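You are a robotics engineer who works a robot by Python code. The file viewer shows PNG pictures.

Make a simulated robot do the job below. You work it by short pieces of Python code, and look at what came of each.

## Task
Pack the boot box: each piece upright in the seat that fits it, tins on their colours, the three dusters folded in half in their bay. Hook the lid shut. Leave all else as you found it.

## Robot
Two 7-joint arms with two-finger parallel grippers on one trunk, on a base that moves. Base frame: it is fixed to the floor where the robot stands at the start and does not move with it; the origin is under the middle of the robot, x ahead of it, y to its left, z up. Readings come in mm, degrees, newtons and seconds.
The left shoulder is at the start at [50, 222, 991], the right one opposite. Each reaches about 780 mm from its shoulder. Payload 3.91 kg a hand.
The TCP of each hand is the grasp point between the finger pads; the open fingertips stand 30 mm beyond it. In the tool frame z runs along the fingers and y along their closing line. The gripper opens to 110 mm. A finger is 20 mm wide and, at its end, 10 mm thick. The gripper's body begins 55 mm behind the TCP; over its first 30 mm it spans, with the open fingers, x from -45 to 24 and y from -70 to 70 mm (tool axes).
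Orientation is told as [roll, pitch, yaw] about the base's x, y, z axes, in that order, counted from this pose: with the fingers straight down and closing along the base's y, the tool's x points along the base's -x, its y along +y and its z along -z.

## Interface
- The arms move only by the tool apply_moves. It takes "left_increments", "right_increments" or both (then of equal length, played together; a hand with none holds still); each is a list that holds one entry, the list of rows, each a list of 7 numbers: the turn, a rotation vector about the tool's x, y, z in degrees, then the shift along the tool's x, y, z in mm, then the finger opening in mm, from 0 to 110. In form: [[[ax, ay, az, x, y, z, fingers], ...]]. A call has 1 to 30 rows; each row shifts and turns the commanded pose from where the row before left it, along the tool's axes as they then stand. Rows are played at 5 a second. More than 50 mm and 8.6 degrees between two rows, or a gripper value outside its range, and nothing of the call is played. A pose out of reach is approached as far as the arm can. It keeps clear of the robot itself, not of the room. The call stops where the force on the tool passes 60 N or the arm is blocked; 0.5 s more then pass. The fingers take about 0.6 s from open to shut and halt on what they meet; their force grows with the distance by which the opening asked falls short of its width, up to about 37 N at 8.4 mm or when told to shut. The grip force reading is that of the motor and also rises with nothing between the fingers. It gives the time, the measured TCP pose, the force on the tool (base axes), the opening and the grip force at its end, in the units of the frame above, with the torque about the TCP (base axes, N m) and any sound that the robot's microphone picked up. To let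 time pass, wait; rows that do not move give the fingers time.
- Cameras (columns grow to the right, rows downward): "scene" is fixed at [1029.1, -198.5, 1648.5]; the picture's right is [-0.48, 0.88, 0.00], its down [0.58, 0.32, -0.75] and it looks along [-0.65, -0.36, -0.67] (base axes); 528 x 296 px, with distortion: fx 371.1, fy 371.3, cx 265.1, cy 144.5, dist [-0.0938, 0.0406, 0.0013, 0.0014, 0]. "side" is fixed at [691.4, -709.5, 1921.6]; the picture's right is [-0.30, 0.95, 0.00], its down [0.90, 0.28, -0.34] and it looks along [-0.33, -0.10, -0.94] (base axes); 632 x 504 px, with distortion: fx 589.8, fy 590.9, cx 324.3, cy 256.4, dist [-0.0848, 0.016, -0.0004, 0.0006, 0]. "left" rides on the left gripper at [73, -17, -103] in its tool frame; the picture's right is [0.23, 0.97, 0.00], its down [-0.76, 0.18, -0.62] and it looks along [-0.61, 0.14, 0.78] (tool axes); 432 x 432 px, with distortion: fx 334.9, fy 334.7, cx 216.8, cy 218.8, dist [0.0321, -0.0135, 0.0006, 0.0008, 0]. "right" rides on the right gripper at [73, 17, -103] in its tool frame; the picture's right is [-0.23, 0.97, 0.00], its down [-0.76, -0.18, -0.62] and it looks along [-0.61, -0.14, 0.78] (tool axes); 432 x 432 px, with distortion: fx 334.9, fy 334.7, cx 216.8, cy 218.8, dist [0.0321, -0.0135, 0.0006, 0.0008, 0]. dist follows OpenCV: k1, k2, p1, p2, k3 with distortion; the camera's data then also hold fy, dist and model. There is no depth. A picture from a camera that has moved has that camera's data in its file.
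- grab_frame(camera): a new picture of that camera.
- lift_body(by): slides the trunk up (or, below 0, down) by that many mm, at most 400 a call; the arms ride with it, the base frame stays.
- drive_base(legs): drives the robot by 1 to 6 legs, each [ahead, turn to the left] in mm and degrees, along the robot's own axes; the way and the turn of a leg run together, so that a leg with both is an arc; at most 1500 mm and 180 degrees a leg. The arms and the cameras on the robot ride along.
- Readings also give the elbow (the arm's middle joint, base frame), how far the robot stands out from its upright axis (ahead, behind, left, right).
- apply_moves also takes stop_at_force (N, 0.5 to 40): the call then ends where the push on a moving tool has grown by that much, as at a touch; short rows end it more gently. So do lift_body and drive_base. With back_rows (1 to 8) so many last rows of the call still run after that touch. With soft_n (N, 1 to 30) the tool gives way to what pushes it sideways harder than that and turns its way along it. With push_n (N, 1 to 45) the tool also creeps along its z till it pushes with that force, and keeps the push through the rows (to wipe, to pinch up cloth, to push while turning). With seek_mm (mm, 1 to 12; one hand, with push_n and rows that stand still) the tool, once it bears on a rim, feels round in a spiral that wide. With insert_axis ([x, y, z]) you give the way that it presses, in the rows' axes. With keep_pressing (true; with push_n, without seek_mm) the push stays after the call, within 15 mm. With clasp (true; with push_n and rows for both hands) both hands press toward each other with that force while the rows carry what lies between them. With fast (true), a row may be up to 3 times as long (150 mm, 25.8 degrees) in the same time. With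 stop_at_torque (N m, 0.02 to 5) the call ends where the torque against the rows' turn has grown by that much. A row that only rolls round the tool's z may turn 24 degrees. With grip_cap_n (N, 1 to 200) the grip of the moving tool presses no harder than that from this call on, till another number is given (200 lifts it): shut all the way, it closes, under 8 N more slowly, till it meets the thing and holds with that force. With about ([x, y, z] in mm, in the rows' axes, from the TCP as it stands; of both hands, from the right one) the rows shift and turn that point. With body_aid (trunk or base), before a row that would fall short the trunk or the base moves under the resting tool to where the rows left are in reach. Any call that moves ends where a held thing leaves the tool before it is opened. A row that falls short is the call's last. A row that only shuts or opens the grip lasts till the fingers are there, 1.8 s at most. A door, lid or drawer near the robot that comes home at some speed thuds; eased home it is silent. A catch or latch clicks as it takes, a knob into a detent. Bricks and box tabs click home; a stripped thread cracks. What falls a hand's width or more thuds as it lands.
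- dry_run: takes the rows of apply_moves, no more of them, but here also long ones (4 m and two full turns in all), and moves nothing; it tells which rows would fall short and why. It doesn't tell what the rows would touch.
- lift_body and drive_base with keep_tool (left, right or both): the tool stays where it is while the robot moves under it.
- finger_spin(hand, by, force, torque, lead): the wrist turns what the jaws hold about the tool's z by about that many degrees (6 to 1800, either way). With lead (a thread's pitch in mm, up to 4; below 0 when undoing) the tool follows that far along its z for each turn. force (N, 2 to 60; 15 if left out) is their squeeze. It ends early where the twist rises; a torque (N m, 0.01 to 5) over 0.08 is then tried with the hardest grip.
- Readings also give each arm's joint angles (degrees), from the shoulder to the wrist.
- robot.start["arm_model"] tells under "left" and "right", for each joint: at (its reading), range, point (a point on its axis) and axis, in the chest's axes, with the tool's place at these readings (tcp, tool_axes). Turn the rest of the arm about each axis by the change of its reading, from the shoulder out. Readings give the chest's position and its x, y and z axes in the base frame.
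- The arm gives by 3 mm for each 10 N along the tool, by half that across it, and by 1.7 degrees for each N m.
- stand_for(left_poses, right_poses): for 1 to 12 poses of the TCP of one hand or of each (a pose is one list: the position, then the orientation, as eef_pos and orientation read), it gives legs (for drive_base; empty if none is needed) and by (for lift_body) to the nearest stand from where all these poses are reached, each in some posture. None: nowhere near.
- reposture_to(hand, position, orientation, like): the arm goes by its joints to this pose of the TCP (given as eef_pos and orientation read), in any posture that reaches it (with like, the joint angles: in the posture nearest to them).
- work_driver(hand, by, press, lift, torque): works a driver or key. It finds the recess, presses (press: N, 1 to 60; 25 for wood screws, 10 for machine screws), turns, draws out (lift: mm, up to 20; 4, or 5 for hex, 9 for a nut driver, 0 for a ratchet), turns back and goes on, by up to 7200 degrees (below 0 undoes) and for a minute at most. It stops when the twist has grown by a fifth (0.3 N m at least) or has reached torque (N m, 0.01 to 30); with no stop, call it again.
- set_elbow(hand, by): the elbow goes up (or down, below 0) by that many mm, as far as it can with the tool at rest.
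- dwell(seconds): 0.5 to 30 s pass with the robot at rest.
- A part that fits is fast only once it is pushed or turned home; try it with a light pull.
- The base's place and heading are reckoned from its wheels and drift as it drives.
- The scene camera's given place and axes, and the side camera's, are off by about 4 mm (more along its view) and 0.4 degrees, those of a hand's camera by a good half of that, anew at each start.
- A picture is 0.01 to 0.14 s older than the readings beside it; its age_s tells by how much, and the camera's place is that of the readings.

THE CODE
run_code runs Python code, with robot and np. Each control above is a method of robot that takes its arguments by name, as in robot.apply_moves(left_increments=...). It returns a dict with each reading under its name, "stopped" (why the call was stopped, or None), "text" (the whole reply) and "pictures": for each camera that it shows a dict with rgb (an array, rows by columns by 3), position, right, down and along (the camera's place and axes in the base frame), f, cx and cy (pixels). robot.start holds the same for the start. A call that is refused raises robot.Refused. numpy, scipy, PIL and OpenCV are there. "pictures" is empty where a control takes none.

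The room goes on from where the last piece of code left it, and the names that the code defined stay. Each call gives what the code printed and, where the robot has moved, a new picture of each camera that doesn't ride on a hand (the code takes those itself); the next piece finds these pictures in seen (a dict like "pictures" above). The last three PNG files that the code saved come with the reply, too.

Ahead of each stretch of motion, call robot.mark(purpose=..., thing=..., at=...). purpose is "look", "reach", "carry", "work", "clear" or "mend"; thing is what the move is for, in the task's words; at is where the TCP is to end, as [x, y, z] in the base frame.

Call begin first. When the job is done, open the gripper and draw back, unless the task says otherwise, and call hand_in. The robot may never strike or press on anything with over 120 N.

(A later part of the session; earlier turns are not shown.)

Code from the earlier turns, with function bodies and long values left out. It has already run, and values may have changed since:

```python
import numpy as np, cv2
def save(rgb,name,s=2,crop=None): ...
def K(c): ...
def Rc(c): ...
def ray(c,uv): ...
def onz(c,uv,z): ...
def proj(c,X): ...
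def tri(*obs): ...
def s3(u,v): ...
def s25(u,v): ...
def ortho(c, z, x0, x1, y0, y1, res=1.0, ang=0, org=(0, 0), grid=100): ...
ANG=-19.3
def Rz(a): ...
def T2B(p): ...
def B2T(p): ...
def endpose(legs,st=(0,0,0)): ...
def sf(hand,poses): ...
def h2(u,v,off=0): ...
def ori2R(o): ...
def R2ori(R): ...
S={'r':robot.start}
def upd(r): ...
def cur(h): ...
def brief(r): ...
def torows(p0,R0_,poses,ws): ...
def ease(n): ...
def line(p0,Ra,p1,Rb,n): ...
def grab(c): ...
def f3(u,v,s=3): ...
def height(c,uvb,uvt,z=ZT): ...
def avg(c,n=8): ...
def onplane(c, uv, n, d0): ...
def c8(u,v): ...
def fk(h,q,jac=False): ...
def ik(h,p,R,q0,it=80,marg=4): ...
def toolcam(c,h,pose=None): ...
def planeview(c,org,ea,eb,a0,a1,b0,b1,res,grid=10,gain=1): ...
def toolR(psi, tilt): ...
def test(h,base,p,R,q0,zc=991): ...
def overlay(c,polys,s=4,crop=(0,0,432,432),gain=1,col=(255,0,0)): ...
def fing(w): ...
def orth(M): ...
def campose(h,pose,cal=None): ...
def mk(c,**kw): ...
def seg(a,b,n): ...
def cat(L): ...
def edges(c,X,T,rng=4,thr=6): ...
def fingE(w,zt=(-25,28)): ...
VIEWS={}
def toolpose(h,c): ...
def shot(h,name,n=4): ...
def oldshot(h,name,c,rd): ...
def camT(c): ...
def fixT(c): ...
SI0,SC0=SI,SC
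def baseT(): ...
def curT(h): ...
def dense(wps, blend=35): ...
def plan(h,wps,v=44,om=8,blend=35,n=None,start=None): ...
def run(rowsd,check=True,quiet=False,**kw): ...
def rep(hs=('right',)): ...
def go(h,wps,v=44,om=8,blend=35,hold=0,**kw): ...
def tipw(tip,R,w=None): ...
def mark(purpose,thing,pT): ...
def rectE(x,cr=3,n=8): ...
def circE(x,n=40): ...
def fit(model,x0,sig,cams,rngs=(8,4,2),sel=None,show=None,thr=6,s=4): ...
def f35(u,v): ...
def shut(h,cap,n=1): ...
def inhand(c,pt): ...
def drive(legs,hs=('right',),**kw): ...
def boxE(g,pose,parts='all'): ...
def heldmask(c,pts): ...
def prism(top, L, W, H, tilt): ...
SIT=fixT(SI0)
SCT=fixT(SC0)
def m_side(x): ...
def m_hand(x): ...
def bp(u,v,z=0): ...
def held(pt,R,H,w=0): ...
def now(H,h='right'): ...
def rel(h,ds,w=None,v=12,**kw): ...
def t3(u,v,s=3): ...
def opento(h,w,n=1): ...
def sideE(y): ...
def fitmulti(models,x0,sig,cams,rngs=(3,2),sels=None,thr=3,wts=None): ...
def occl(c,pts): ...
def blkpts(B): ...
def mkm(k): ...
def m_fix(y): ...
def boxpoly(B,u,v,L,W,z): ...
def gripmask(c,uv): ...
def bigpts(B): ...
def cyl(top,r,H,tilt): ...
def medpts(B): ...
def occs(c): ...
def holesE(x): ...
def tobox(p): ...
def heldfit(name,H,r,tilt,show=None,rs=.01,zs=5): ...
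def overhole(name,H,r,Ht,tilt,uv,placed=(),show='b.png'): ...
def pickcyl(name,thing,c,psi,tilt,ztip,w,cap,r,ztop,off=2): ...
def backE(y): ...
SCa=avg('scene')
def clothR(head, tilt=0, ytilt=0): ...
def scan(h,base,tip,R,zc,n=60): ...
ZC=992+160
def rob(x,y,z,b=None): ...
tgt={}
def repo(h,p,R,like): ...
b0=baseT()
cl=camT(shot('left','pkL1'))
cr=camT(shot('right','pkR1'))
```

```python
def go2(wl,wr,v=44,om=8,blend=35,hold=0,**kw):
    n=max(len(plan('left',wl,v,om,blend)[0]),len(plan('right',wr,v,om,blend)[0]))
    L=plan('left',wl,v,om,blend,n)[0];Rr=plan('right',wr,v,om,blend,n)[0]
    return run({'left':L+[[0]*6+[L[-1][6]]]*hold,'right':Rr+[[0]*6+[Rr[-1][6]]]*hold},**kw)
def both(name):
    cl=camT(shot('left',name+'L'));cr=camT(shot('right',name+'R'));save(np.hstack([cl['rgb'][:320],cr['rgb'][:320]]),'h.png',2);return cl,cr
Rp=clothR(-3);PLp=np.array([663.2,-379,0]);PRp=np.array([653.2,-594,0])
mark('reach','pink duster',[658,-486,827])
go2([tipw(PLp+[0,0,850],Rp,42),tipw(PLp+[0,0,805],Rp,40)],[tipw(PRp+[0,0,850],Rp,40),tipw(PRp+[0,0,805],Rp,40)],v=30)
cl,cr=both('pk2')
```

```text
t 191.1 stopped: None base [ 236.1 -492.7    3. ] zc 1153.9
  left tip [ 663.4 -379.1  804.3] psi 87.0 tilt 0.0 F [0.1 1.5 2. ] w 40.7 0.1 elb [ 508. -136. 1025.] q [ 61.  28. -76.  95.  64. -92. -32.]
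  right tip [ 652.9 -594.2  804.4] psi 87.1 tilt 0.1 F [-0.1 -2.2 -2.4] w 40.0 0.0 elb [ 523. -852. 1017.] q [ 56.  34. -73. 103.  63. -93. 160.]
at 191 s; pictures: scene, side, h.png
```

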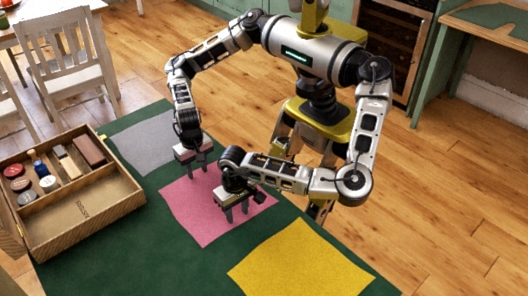

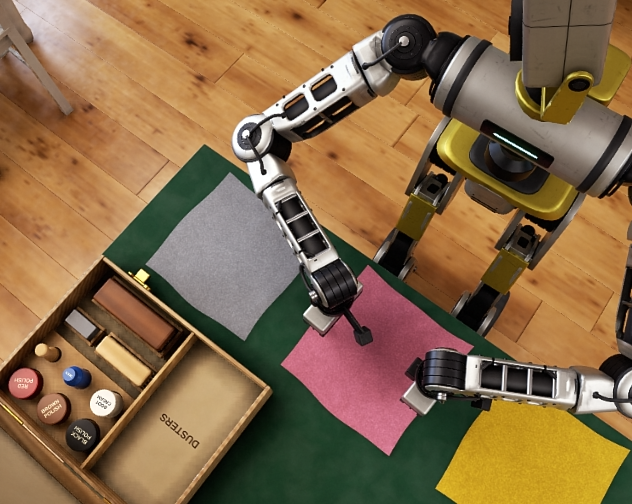

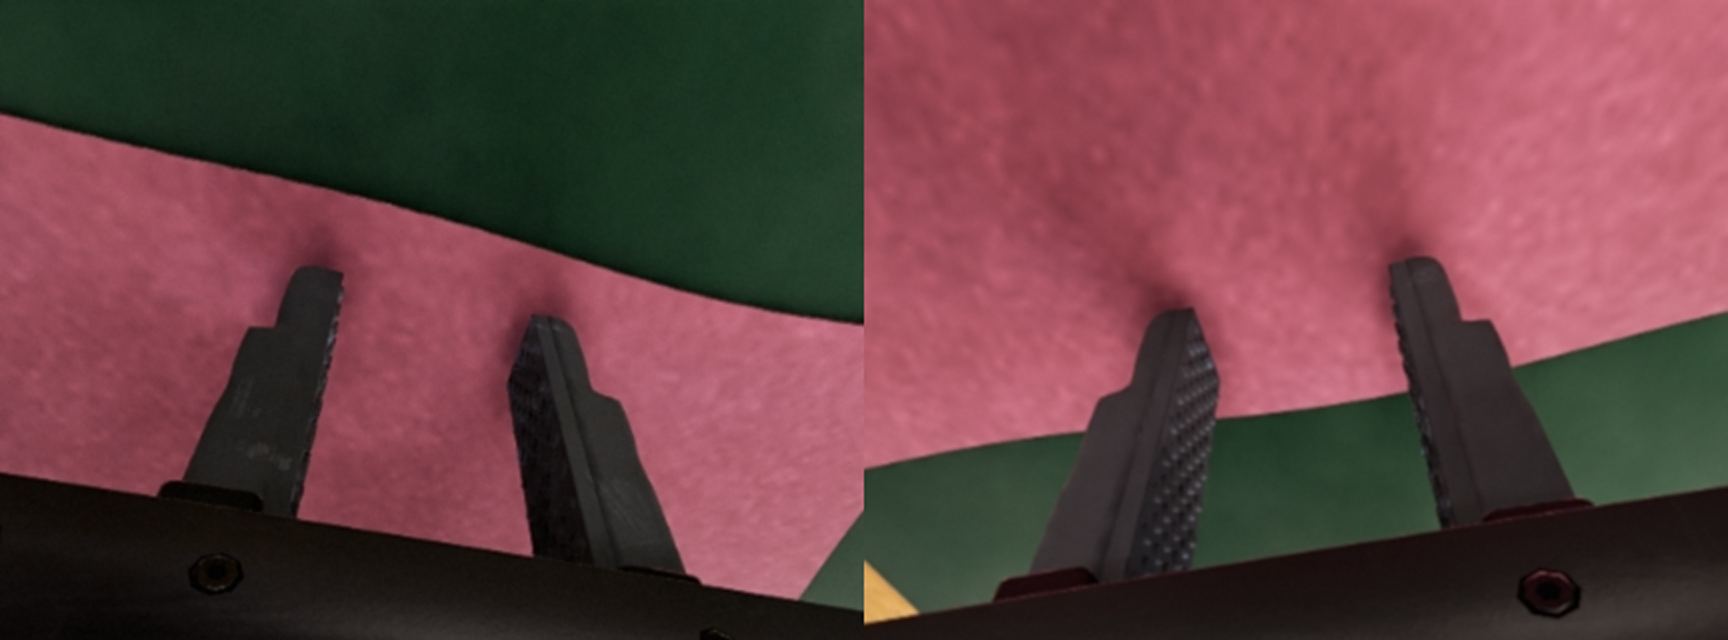

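```python
mark('work','pink duster',[658,-486,827])
rows=[[0]*6+[40]]*6+[[0]*6+[w] for w in(30,20,10,0,0)]
r_=run({'left':rows,'right':rows},check=False,push_n=6,grip_cap_n=200)
cl,cr=both('pk3')
```

```text
t 198.9 stopped: None base [ 235.1 -492.7    3. ] zc 1154.0
  left tip [ 663.2 -380.   801.9] psi 87.0 tilt 0.2 F [-0.6  0.5  6.2] w 2.6 15.5 elb [ 508. -137. 1023.] q [ 60.  27. -76.  95.  64. -91. -32.]
  right tip [ 652.9 -593.3  802.5] psi 87.2 tilt 0.4 F [-1.5  1.4  6.4] w 2.2 37.2 elb [ 522. -851. 1016.] q [ 56.  34. -73. 103.  62. -93. 159.]
at 199 s; pictures: scene, side, h.png
```

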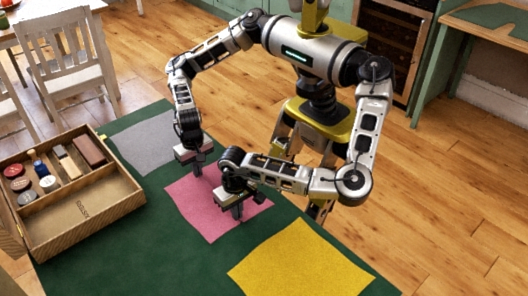

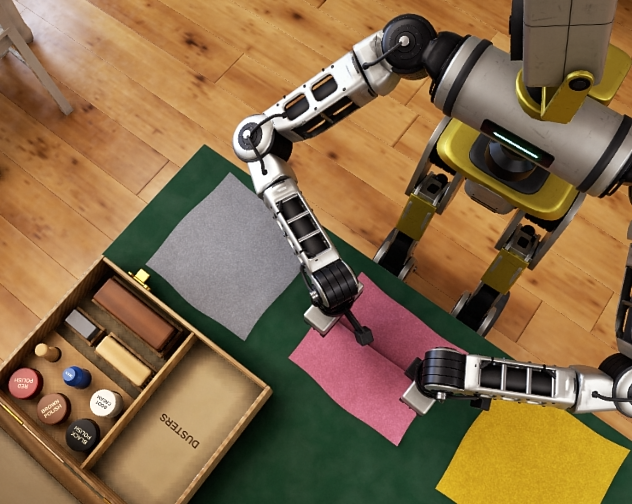

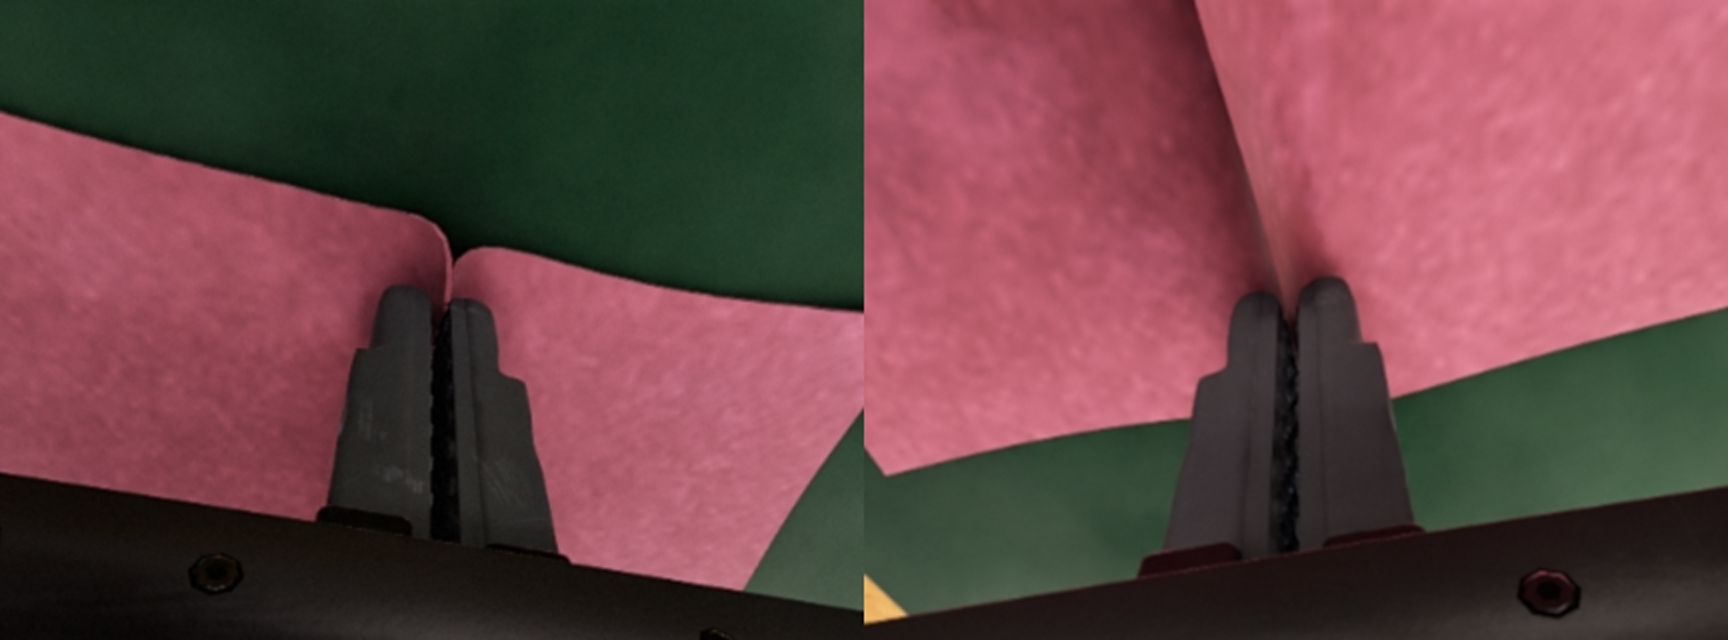

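```python
def tipnow(h): p,R=curT(h);return p+30*R[:,2]
Rt=clothR(-3,35)
tl,tr=tipnow('left'),tipnow('right')
mark('work','pink duster',[640,-486,1010])
go2([tipw(tl+[0,0,110],Rp,0),tipw(tl+[0,0,190],Rt,0)],[tipw(tr+[0,0,110],Rp,0),tipw(tr+[0,0,190],Rt,0)],v=25,om=6)
cl,cr=both('pk4')
SCa=avg('scene',3);save(SCa['rgb'],'a.png',7,(140,90,330,260))
```

```text
Traceback (most recent call last):
  File "code69", line 6, in <module>
    go2([tipw(tl+[0,0,110],Rp,0),tipw(tl+[0,0,190],Rt,0)],[tipw(tr+[0,0,110],Rp,0),tipw(tr+[0,0,190],Rt,0)],v=25,om=6)
    ~~~^^^^^^^^^^^^^^^^^^^^^^^^^^^^^^^^^^^^^^^^^^^^^^^^^^^^^^^^^^^^^^^^^^^^^^^^^^^^^^^^^^^^^^^^^^^^^^^^^^^^^^^^^^^^^^^
  File "code67", line 5, in go2
    return run({'left':L+[[0]*6+[L[-1][6]]]*hold,'right':Rr+[[0]*6+[Rr[-1][6]]]*hold},**kw)
  File "code14", line 33, in run
    if 'every row is in reach' not in t: raise RuntimeError(t)
                                         ^^^^^^^^^^^^^^^^^^^^^
RuntimeError: right hand would fall short: row 13 (row 13: joint 6, 7 at its end (1 is at the shoulder); short by 4.0 mm and 1.0 degrees; another posture of the arm reaches the last pose; with body_aid the robot looks for a place from which the rows are in reach)
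at 199 s; pictures: scene, side
```

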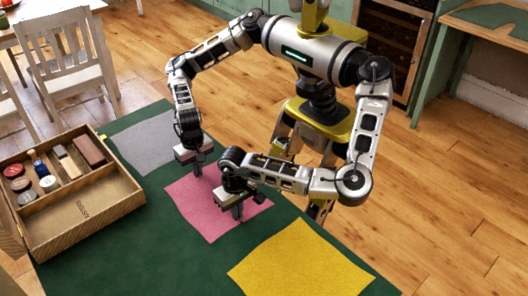

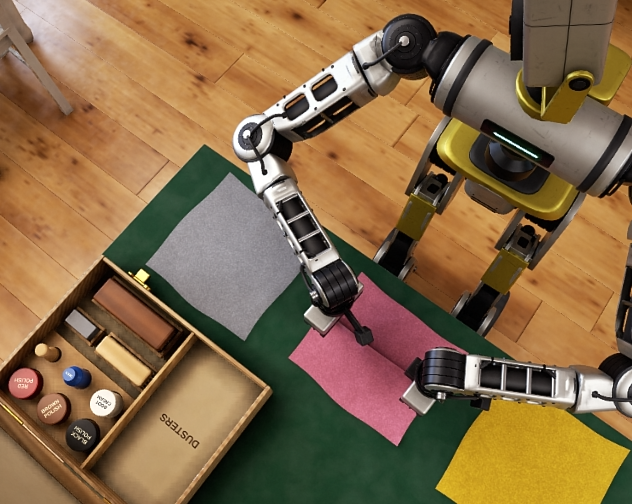

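```python
def pair(c,head,tilt=0,yt=0,half=107.6,w=0):
    f=Rz(head)[:,1];c=np.array(c,float)
    return tipw(c+half*f,clothR(head,tilt,yt),w),tipw(c-half*f,clothR(head,tilt),w)
def gopair(seq,**kw):
    ps=[pair(*s) if not isinstance(s,dict) else pair(**s) for s in seq];return go2([p[0] for p in ps],[p[1] for p in ps],**kw)
c0=(tl+tr)/2;HALF=np.linalg.norm(tl-tr)/2;print(c0,HALF);b0=baseT()
mark('work','pink duster',rob(440,-30,1030))
gopair([(c0+[0,0,115],-3,0,0,HALF-.5),(rob(440,-30,1005),b0[2]+10,15,0,HALF-1)],v=25,om=6)
print(S['r']['stands out'])
cl,cr=both('pk4')
SCa=avg('scene',3);save(SCa['rgb'],'a.png',7,(140,90,330,260))
```

```text
[ 658.  -486.7  802.2] 106.77964325385437
t 201.5 stopped: None base [ 236.  -492.8    3. ] zc 1153.5
  left tip [ 652.5 -396.1 1002.9] psi 103.0 tilt 14.8 F [0.2 0.3 1.3] w 2.6 15.4 elb [ 540. -131. 1162.] q [  91.   28.  -79.  113.   80. -101.    2.]
  right tip [ 701.3 -602.8 1001.1] psi 102.7 tilt 14.8 F [-1.1  1.2 -3. ] w 2.2 37.1 elb [ 549. -867. 1114.] q [  79.   38.  -64.  110.   74. -103.  147.]
[500.0, 290.0, 410.0, 460.0]
at 203 s; pictures: scene, side, h.png, a.png
```

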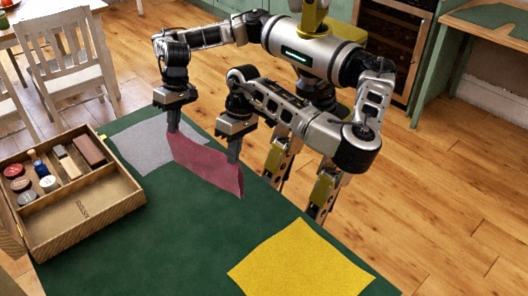

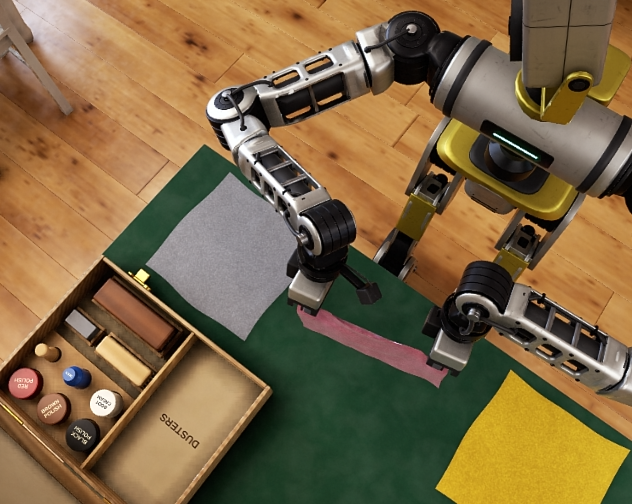

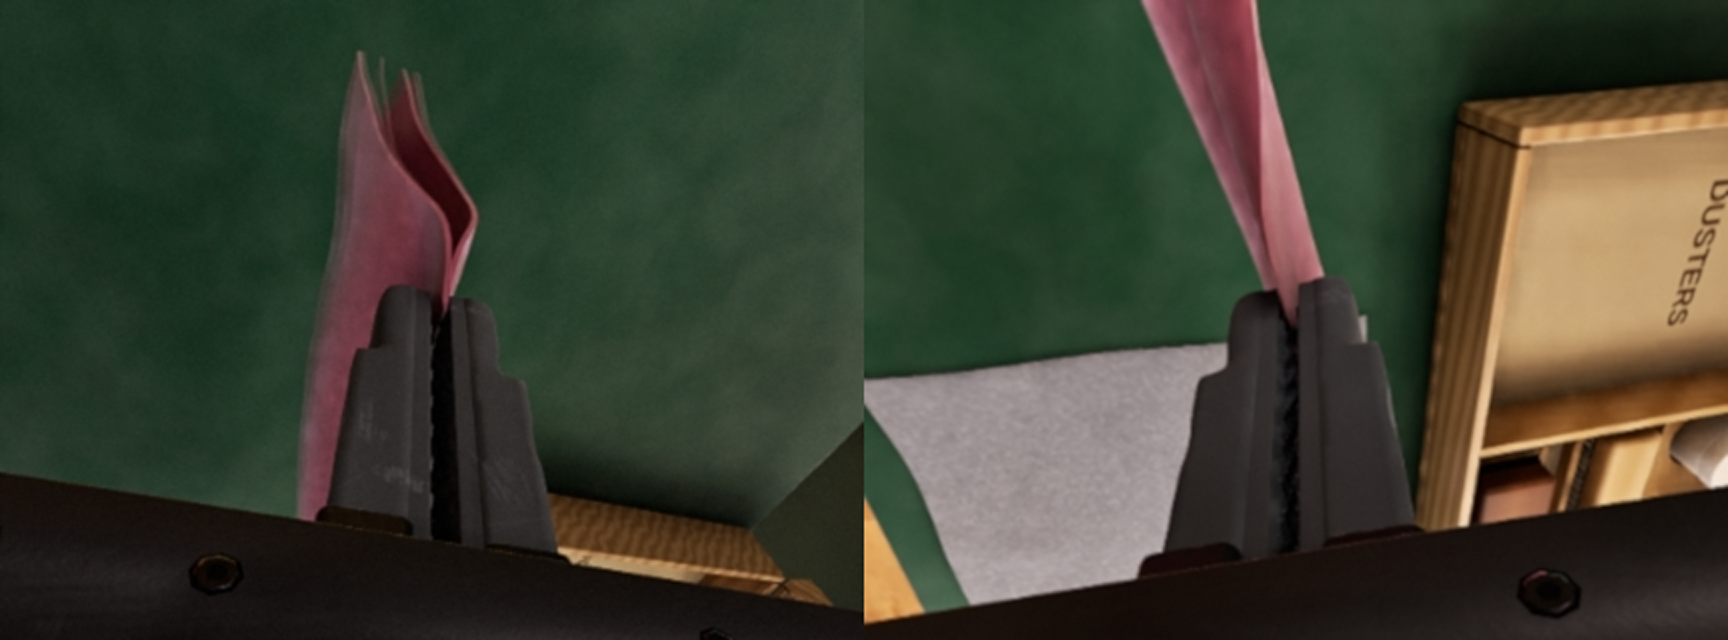

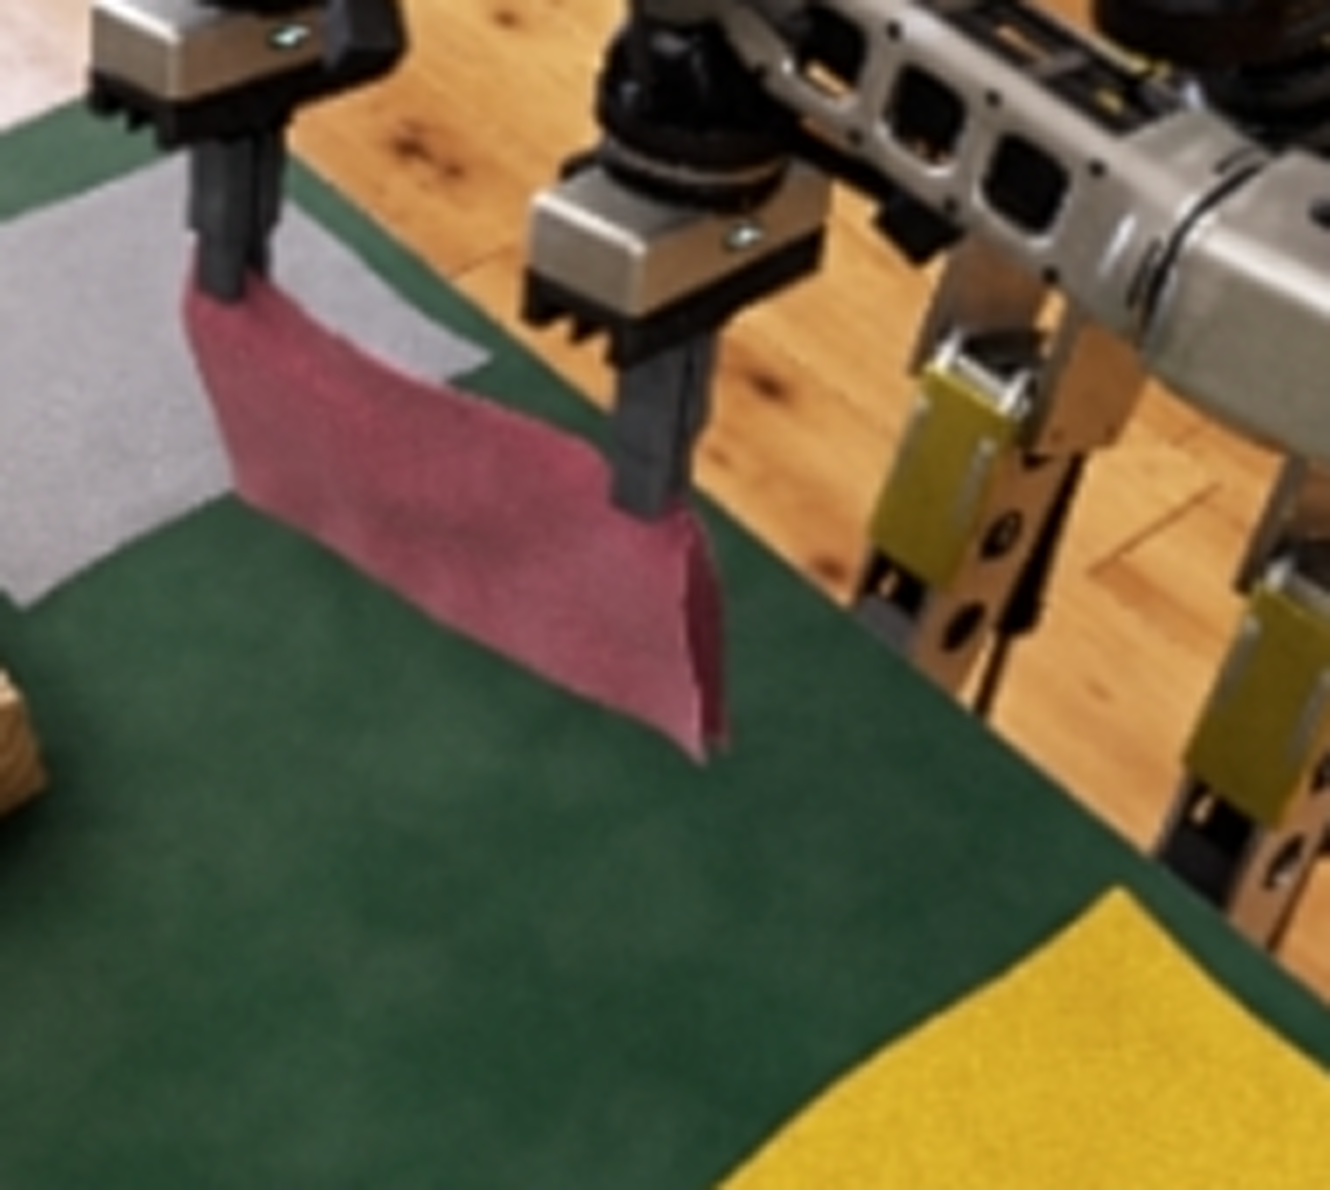

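```python
print('feet',onz(SCT,s3(358,352),0),onz(SIT,s25(172,282),0),onz(SCT,s3(183,395),0),onz(SCT,s3(115,425),0))
print('seat corner',tri((SCT,s3(305,230)),(SIT,s25(15,110))))
for z in(850,950,1050): print(z,onz(SCT,s3(262,22),z),onz(SCT,s3(42,75),z))
def sim(legs,b,pts):
    out=[]
    for k,(a,t) in enumerate(legs):
        for s in np.linspace(0,1,12):
            e=endpose([[a*s,t*s]],b);out.append([ (Rz(e[2])@[x,y,0])[:2]+e[:2] for x,y in pts])
        b=endpose([[a,t]],b)
    return np.array(out),b
b0=baseT();legs=[[0,-90-b0[2]],[657,0],[361,90],[210,0],[0,80]]
o,e=sim(legs,b0,[(0,0),(500,-190),(330,-450),(490,110)]);print(e,o[...,1].min(0),np.linalg.norm(o-[1160,-1024],axis=2).min(0))
```

```text
feet [  401.5 -2172.      0. ] [  451.9 -2013.      0. ] [  794.8 -2306.      0. ] [  956.4 -2306.2     0. ]
seat corner (array([  490.8, -1982.6,   468.1]), [8.8, 8.8])
850 [  405.7 -2111.1   850. ] [  802.1 -2162.7   850. ]
950 [  484.7 -1827.6   950. ] [  831.5 -1872.7   950. ]
1050 [  563.8 -1544.1  1050. ] [  860.9 -1582.7  1050. ]
(np.float64(675.8557815070839), np.float64(-1379.6002225060267), np.float64(80.0)) [-1379.6 -1802.6 -1905.3 -1653.7] [600.7  66.7 110.  100.1]
at 203 s; pictures: none, as the robot has not moved
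```

```python
mark('carry','pink duster',[988,-740,860])
drive(legs[:4],hs=('left','right'))
cl,cr=both('pk5')
SIa=fixT(avg('side',3));SCa=fixT(avg('scene',3))
def armpolys():
    out=[]
    for h in('left','right'):
        p,R=curT(h);out+=[[p+30*R[:,2],p-190*R[:,2],B2T(S['r'][h+'_elbow'])],[p-55*R[:,2]+60*R[:,1],p-55*R[:,2]-60*R[:,1]]]
    return out
save(overlay(SCa,armpolys(),5,(0,0,330,200),col=(0,255,255)),'a.png',1)
```

```text
t 215.8 stopped: None base [  620.2 -1418.3    -4.2] zc 1153.5
  left tip [ 1046.1 -1374.9  1002.7] psi 95.7 tilt 14.7 F [-0.  -1.4  0.5] w 2.6 15.4 elb [  966. -1097.  1162.] q [  91.   28.  -79.  113.   80. -101.    2.]
  right tip [ 1067.6 -1586.2  1001. ] psi 95.8 tilt 14.8 F [-0.8 -0.1 -1.8] w 2.2 36.8 elb [  883. -1830.  1113.] q [  78.   38.  -64.  110.   75. -103.  146.]
  > cut short: leg 3
at 218 s; pictures: scene, side, h.png, a.png
```

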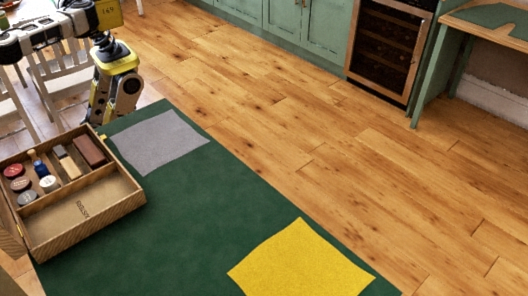

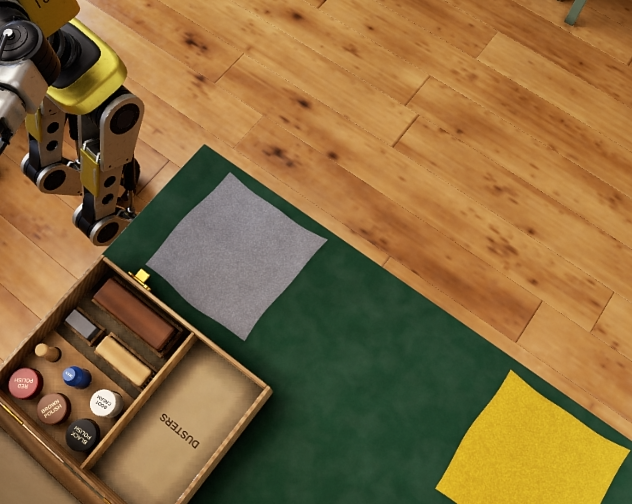

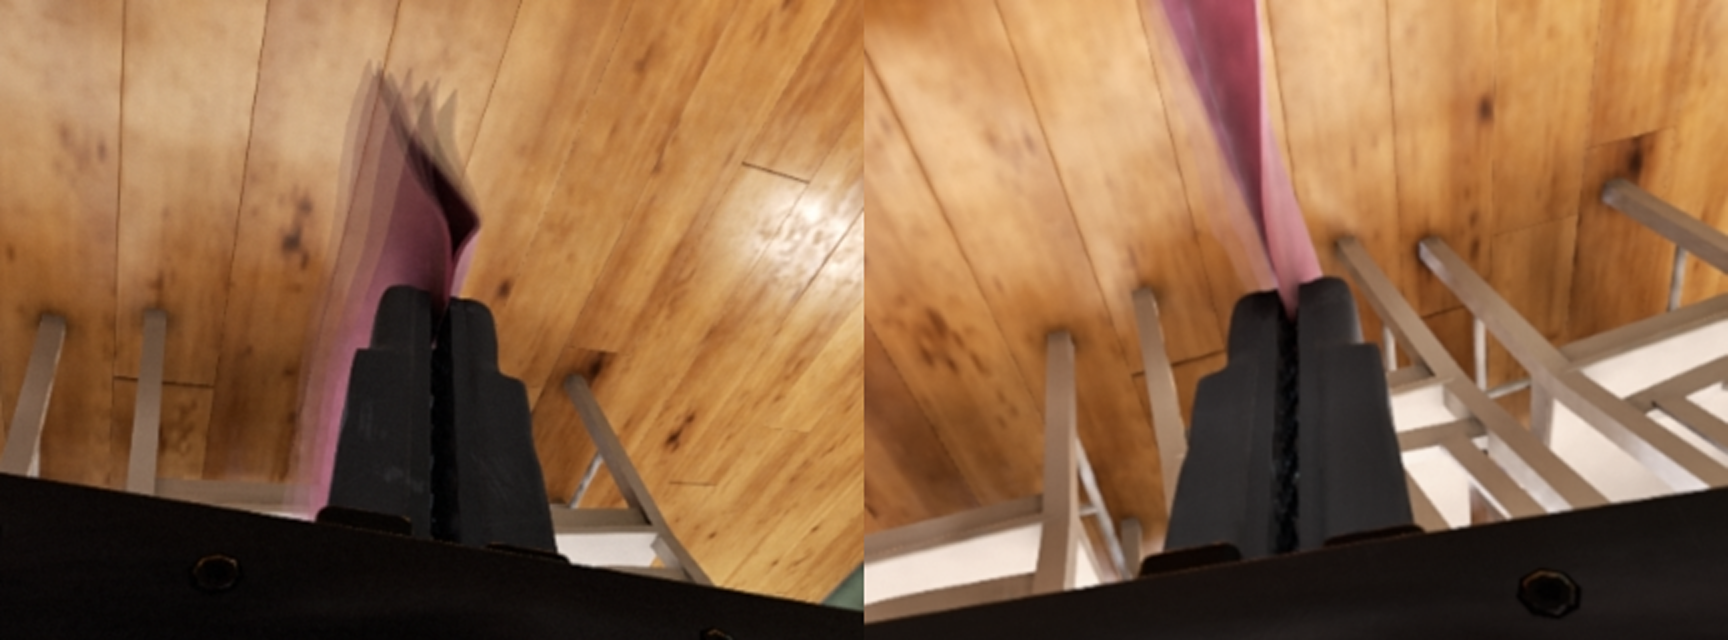

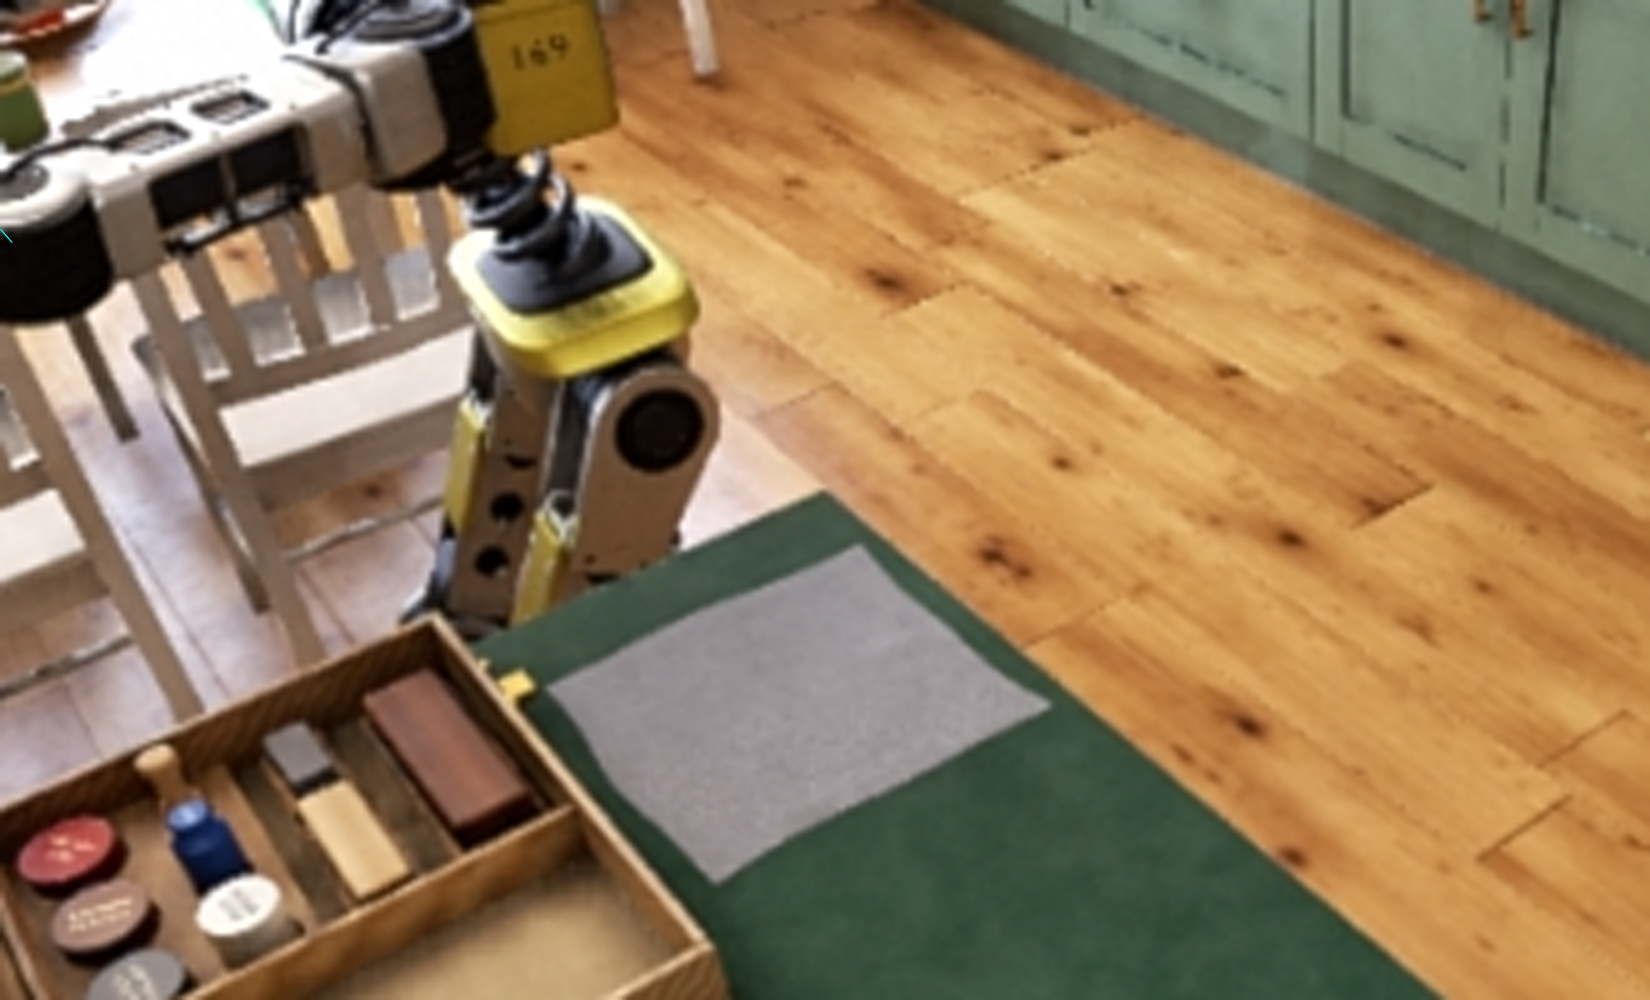

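```python
print(S['r']['text'])
save(np.vstack([SC0['rgb'][:180,:180],SCa['rgb'][:180,:180]]).reshape(2,180,180,3).transpose(1,0,2,3).reshape(180,360,3),'a.png',4.5)
cr=camT(VIEWS['pk5R'])
for uv in[(1060,337),(1143,295),(1345,240),(1428,243),(1612,190)]: print(onz(cr,h2(*uv,864),0))
```

```text
t: 215.8
left_eef_pos: [525.5, -1641.5, 1031.7]
left_orientation: [14.7, -0.1, -103.6]
left_force: [-0.5, -1.3, 0.5]
left_wrist_torque: [0.0, 0.13, -0.01]
left_width: 2.6
left_gripper_force: 15.4
left_joint angles: [91.0, 28.2, -78.9, 112.6, 80.3, -101.2, 2.1]
left_elbow: [549.0, -1355.0, 1162.0]
right_eef_pos: [475.9, -1848.1, 1030.0]
right_orientation: [14.8, -0.1, -103.5]
right_force: [-0.8, 0.2, -1.8]
right_wrist_torque: [0.02, -0.2, -0.05]
right_width: 2.2
right_gripper_force: 36.8
right_joint angles: [78.5, 37.9, -64.2, 110.5, 74.6, -102.8, 146.3]
right_elbow: [229.0, -2019.0, 1113.0]
trunk travel left (down, up): [-396.0, 87.0]
robot x, y, heading: [118.3, -1548.4, -23.5]
stands out: [500.0, 290.0, 410.0, 460.0]
chest position: [116.6, -1543.6, 1153.5]
chest axes: [[0.9167, -0.3996, 0.0001], [0.3996, 0.9167, 0.0], [-0.0001, 0.0, 1.0]]
cut short: leg 3
[  843.4 -2015.5     0. ]
[  999.4 -1974.      0. ]
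[ 1368.2 -1956.6     0. ]
[ 1525.7 -1997.      0. ]
[ 1896.5 -1977.      0. ]
at 218 s; pictures: a.png
```

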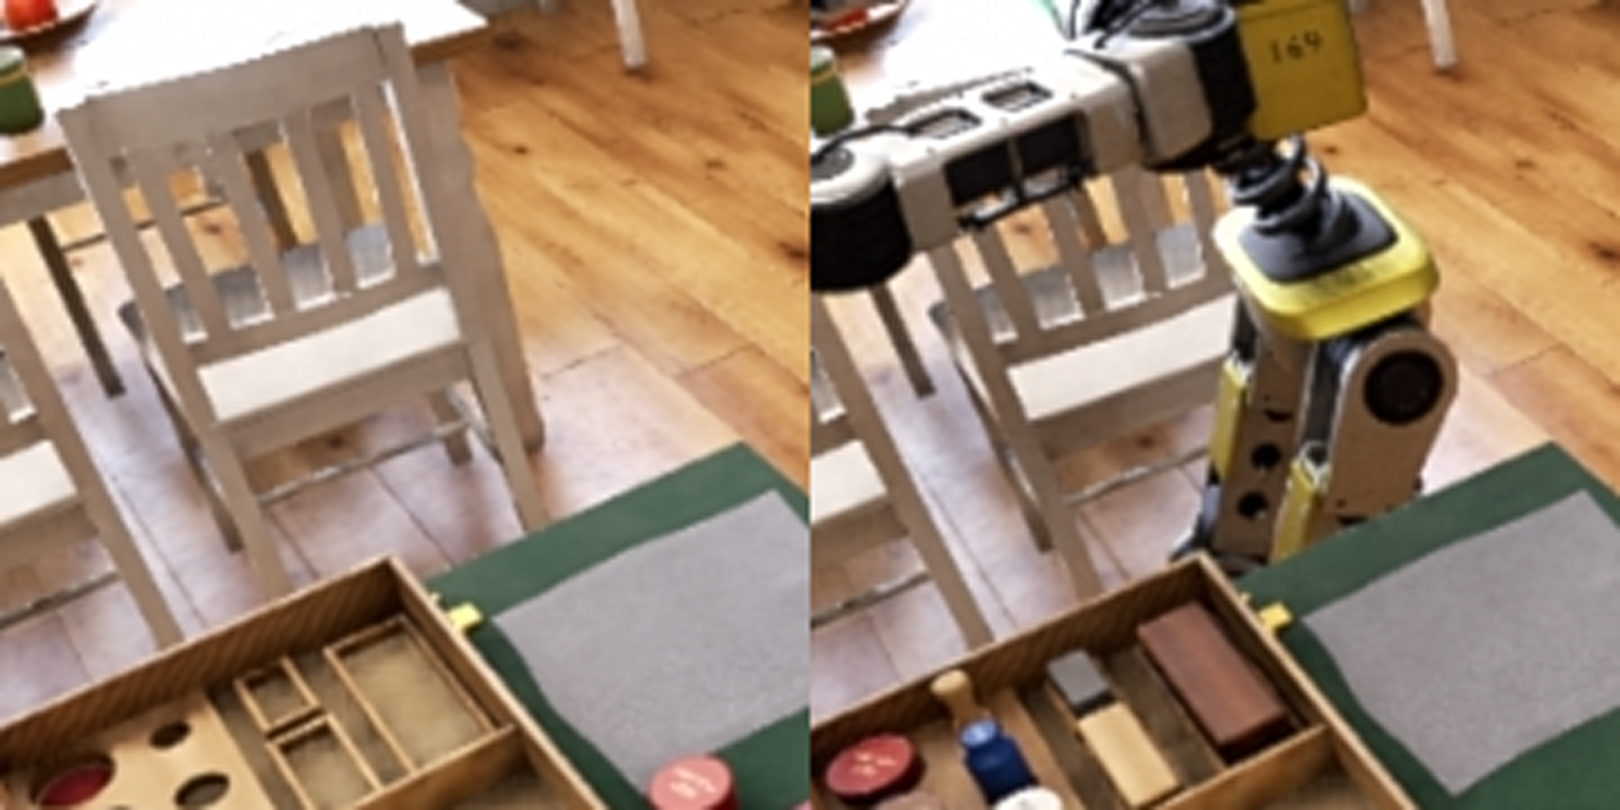

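```python
drive([[66,84.2]],hs=('left','right'))
cl,cr=both('pk6')
SIa=fixT(avg('side',3));SCa=fixT(avg('scene',3))
save(overlay(SCa,armpolys(),5,(0,0,330,200),col=(0,255,255)),'a.png',1)
save(np.hstack([ortho(cl,819,700,1250,-1200,-750,.7,grid=50),ortho(cr,819,700,1250,-1200,-750,.7,grid=50)]),'b.png',1)
```

```text
t 222.7 stopped: None base [  668.  -1381.     80.1] zc 1153.5
  left tip [ 666.1 -952.9 1002.4] psi -179.9 tilt 14.7 F [-0.9  1.1  0.8] w 2.6 15.1 elb [  382. -1005.  1162.] q [  91.   28.  -79.  113.   80. -101.    2.]
  right tip [ 878.8 -952.9 1000.8] psi -179.8 tilt 14.8 F [-2.1 -0.7 -1.5] w 2.2 36.8 elb [ 1103. -1160.  1113.] q [  78.   38.  -64.  111.   75. -103.  146.]
at 224 s; pictures: scene, side, h.png, a.png, b.png
```

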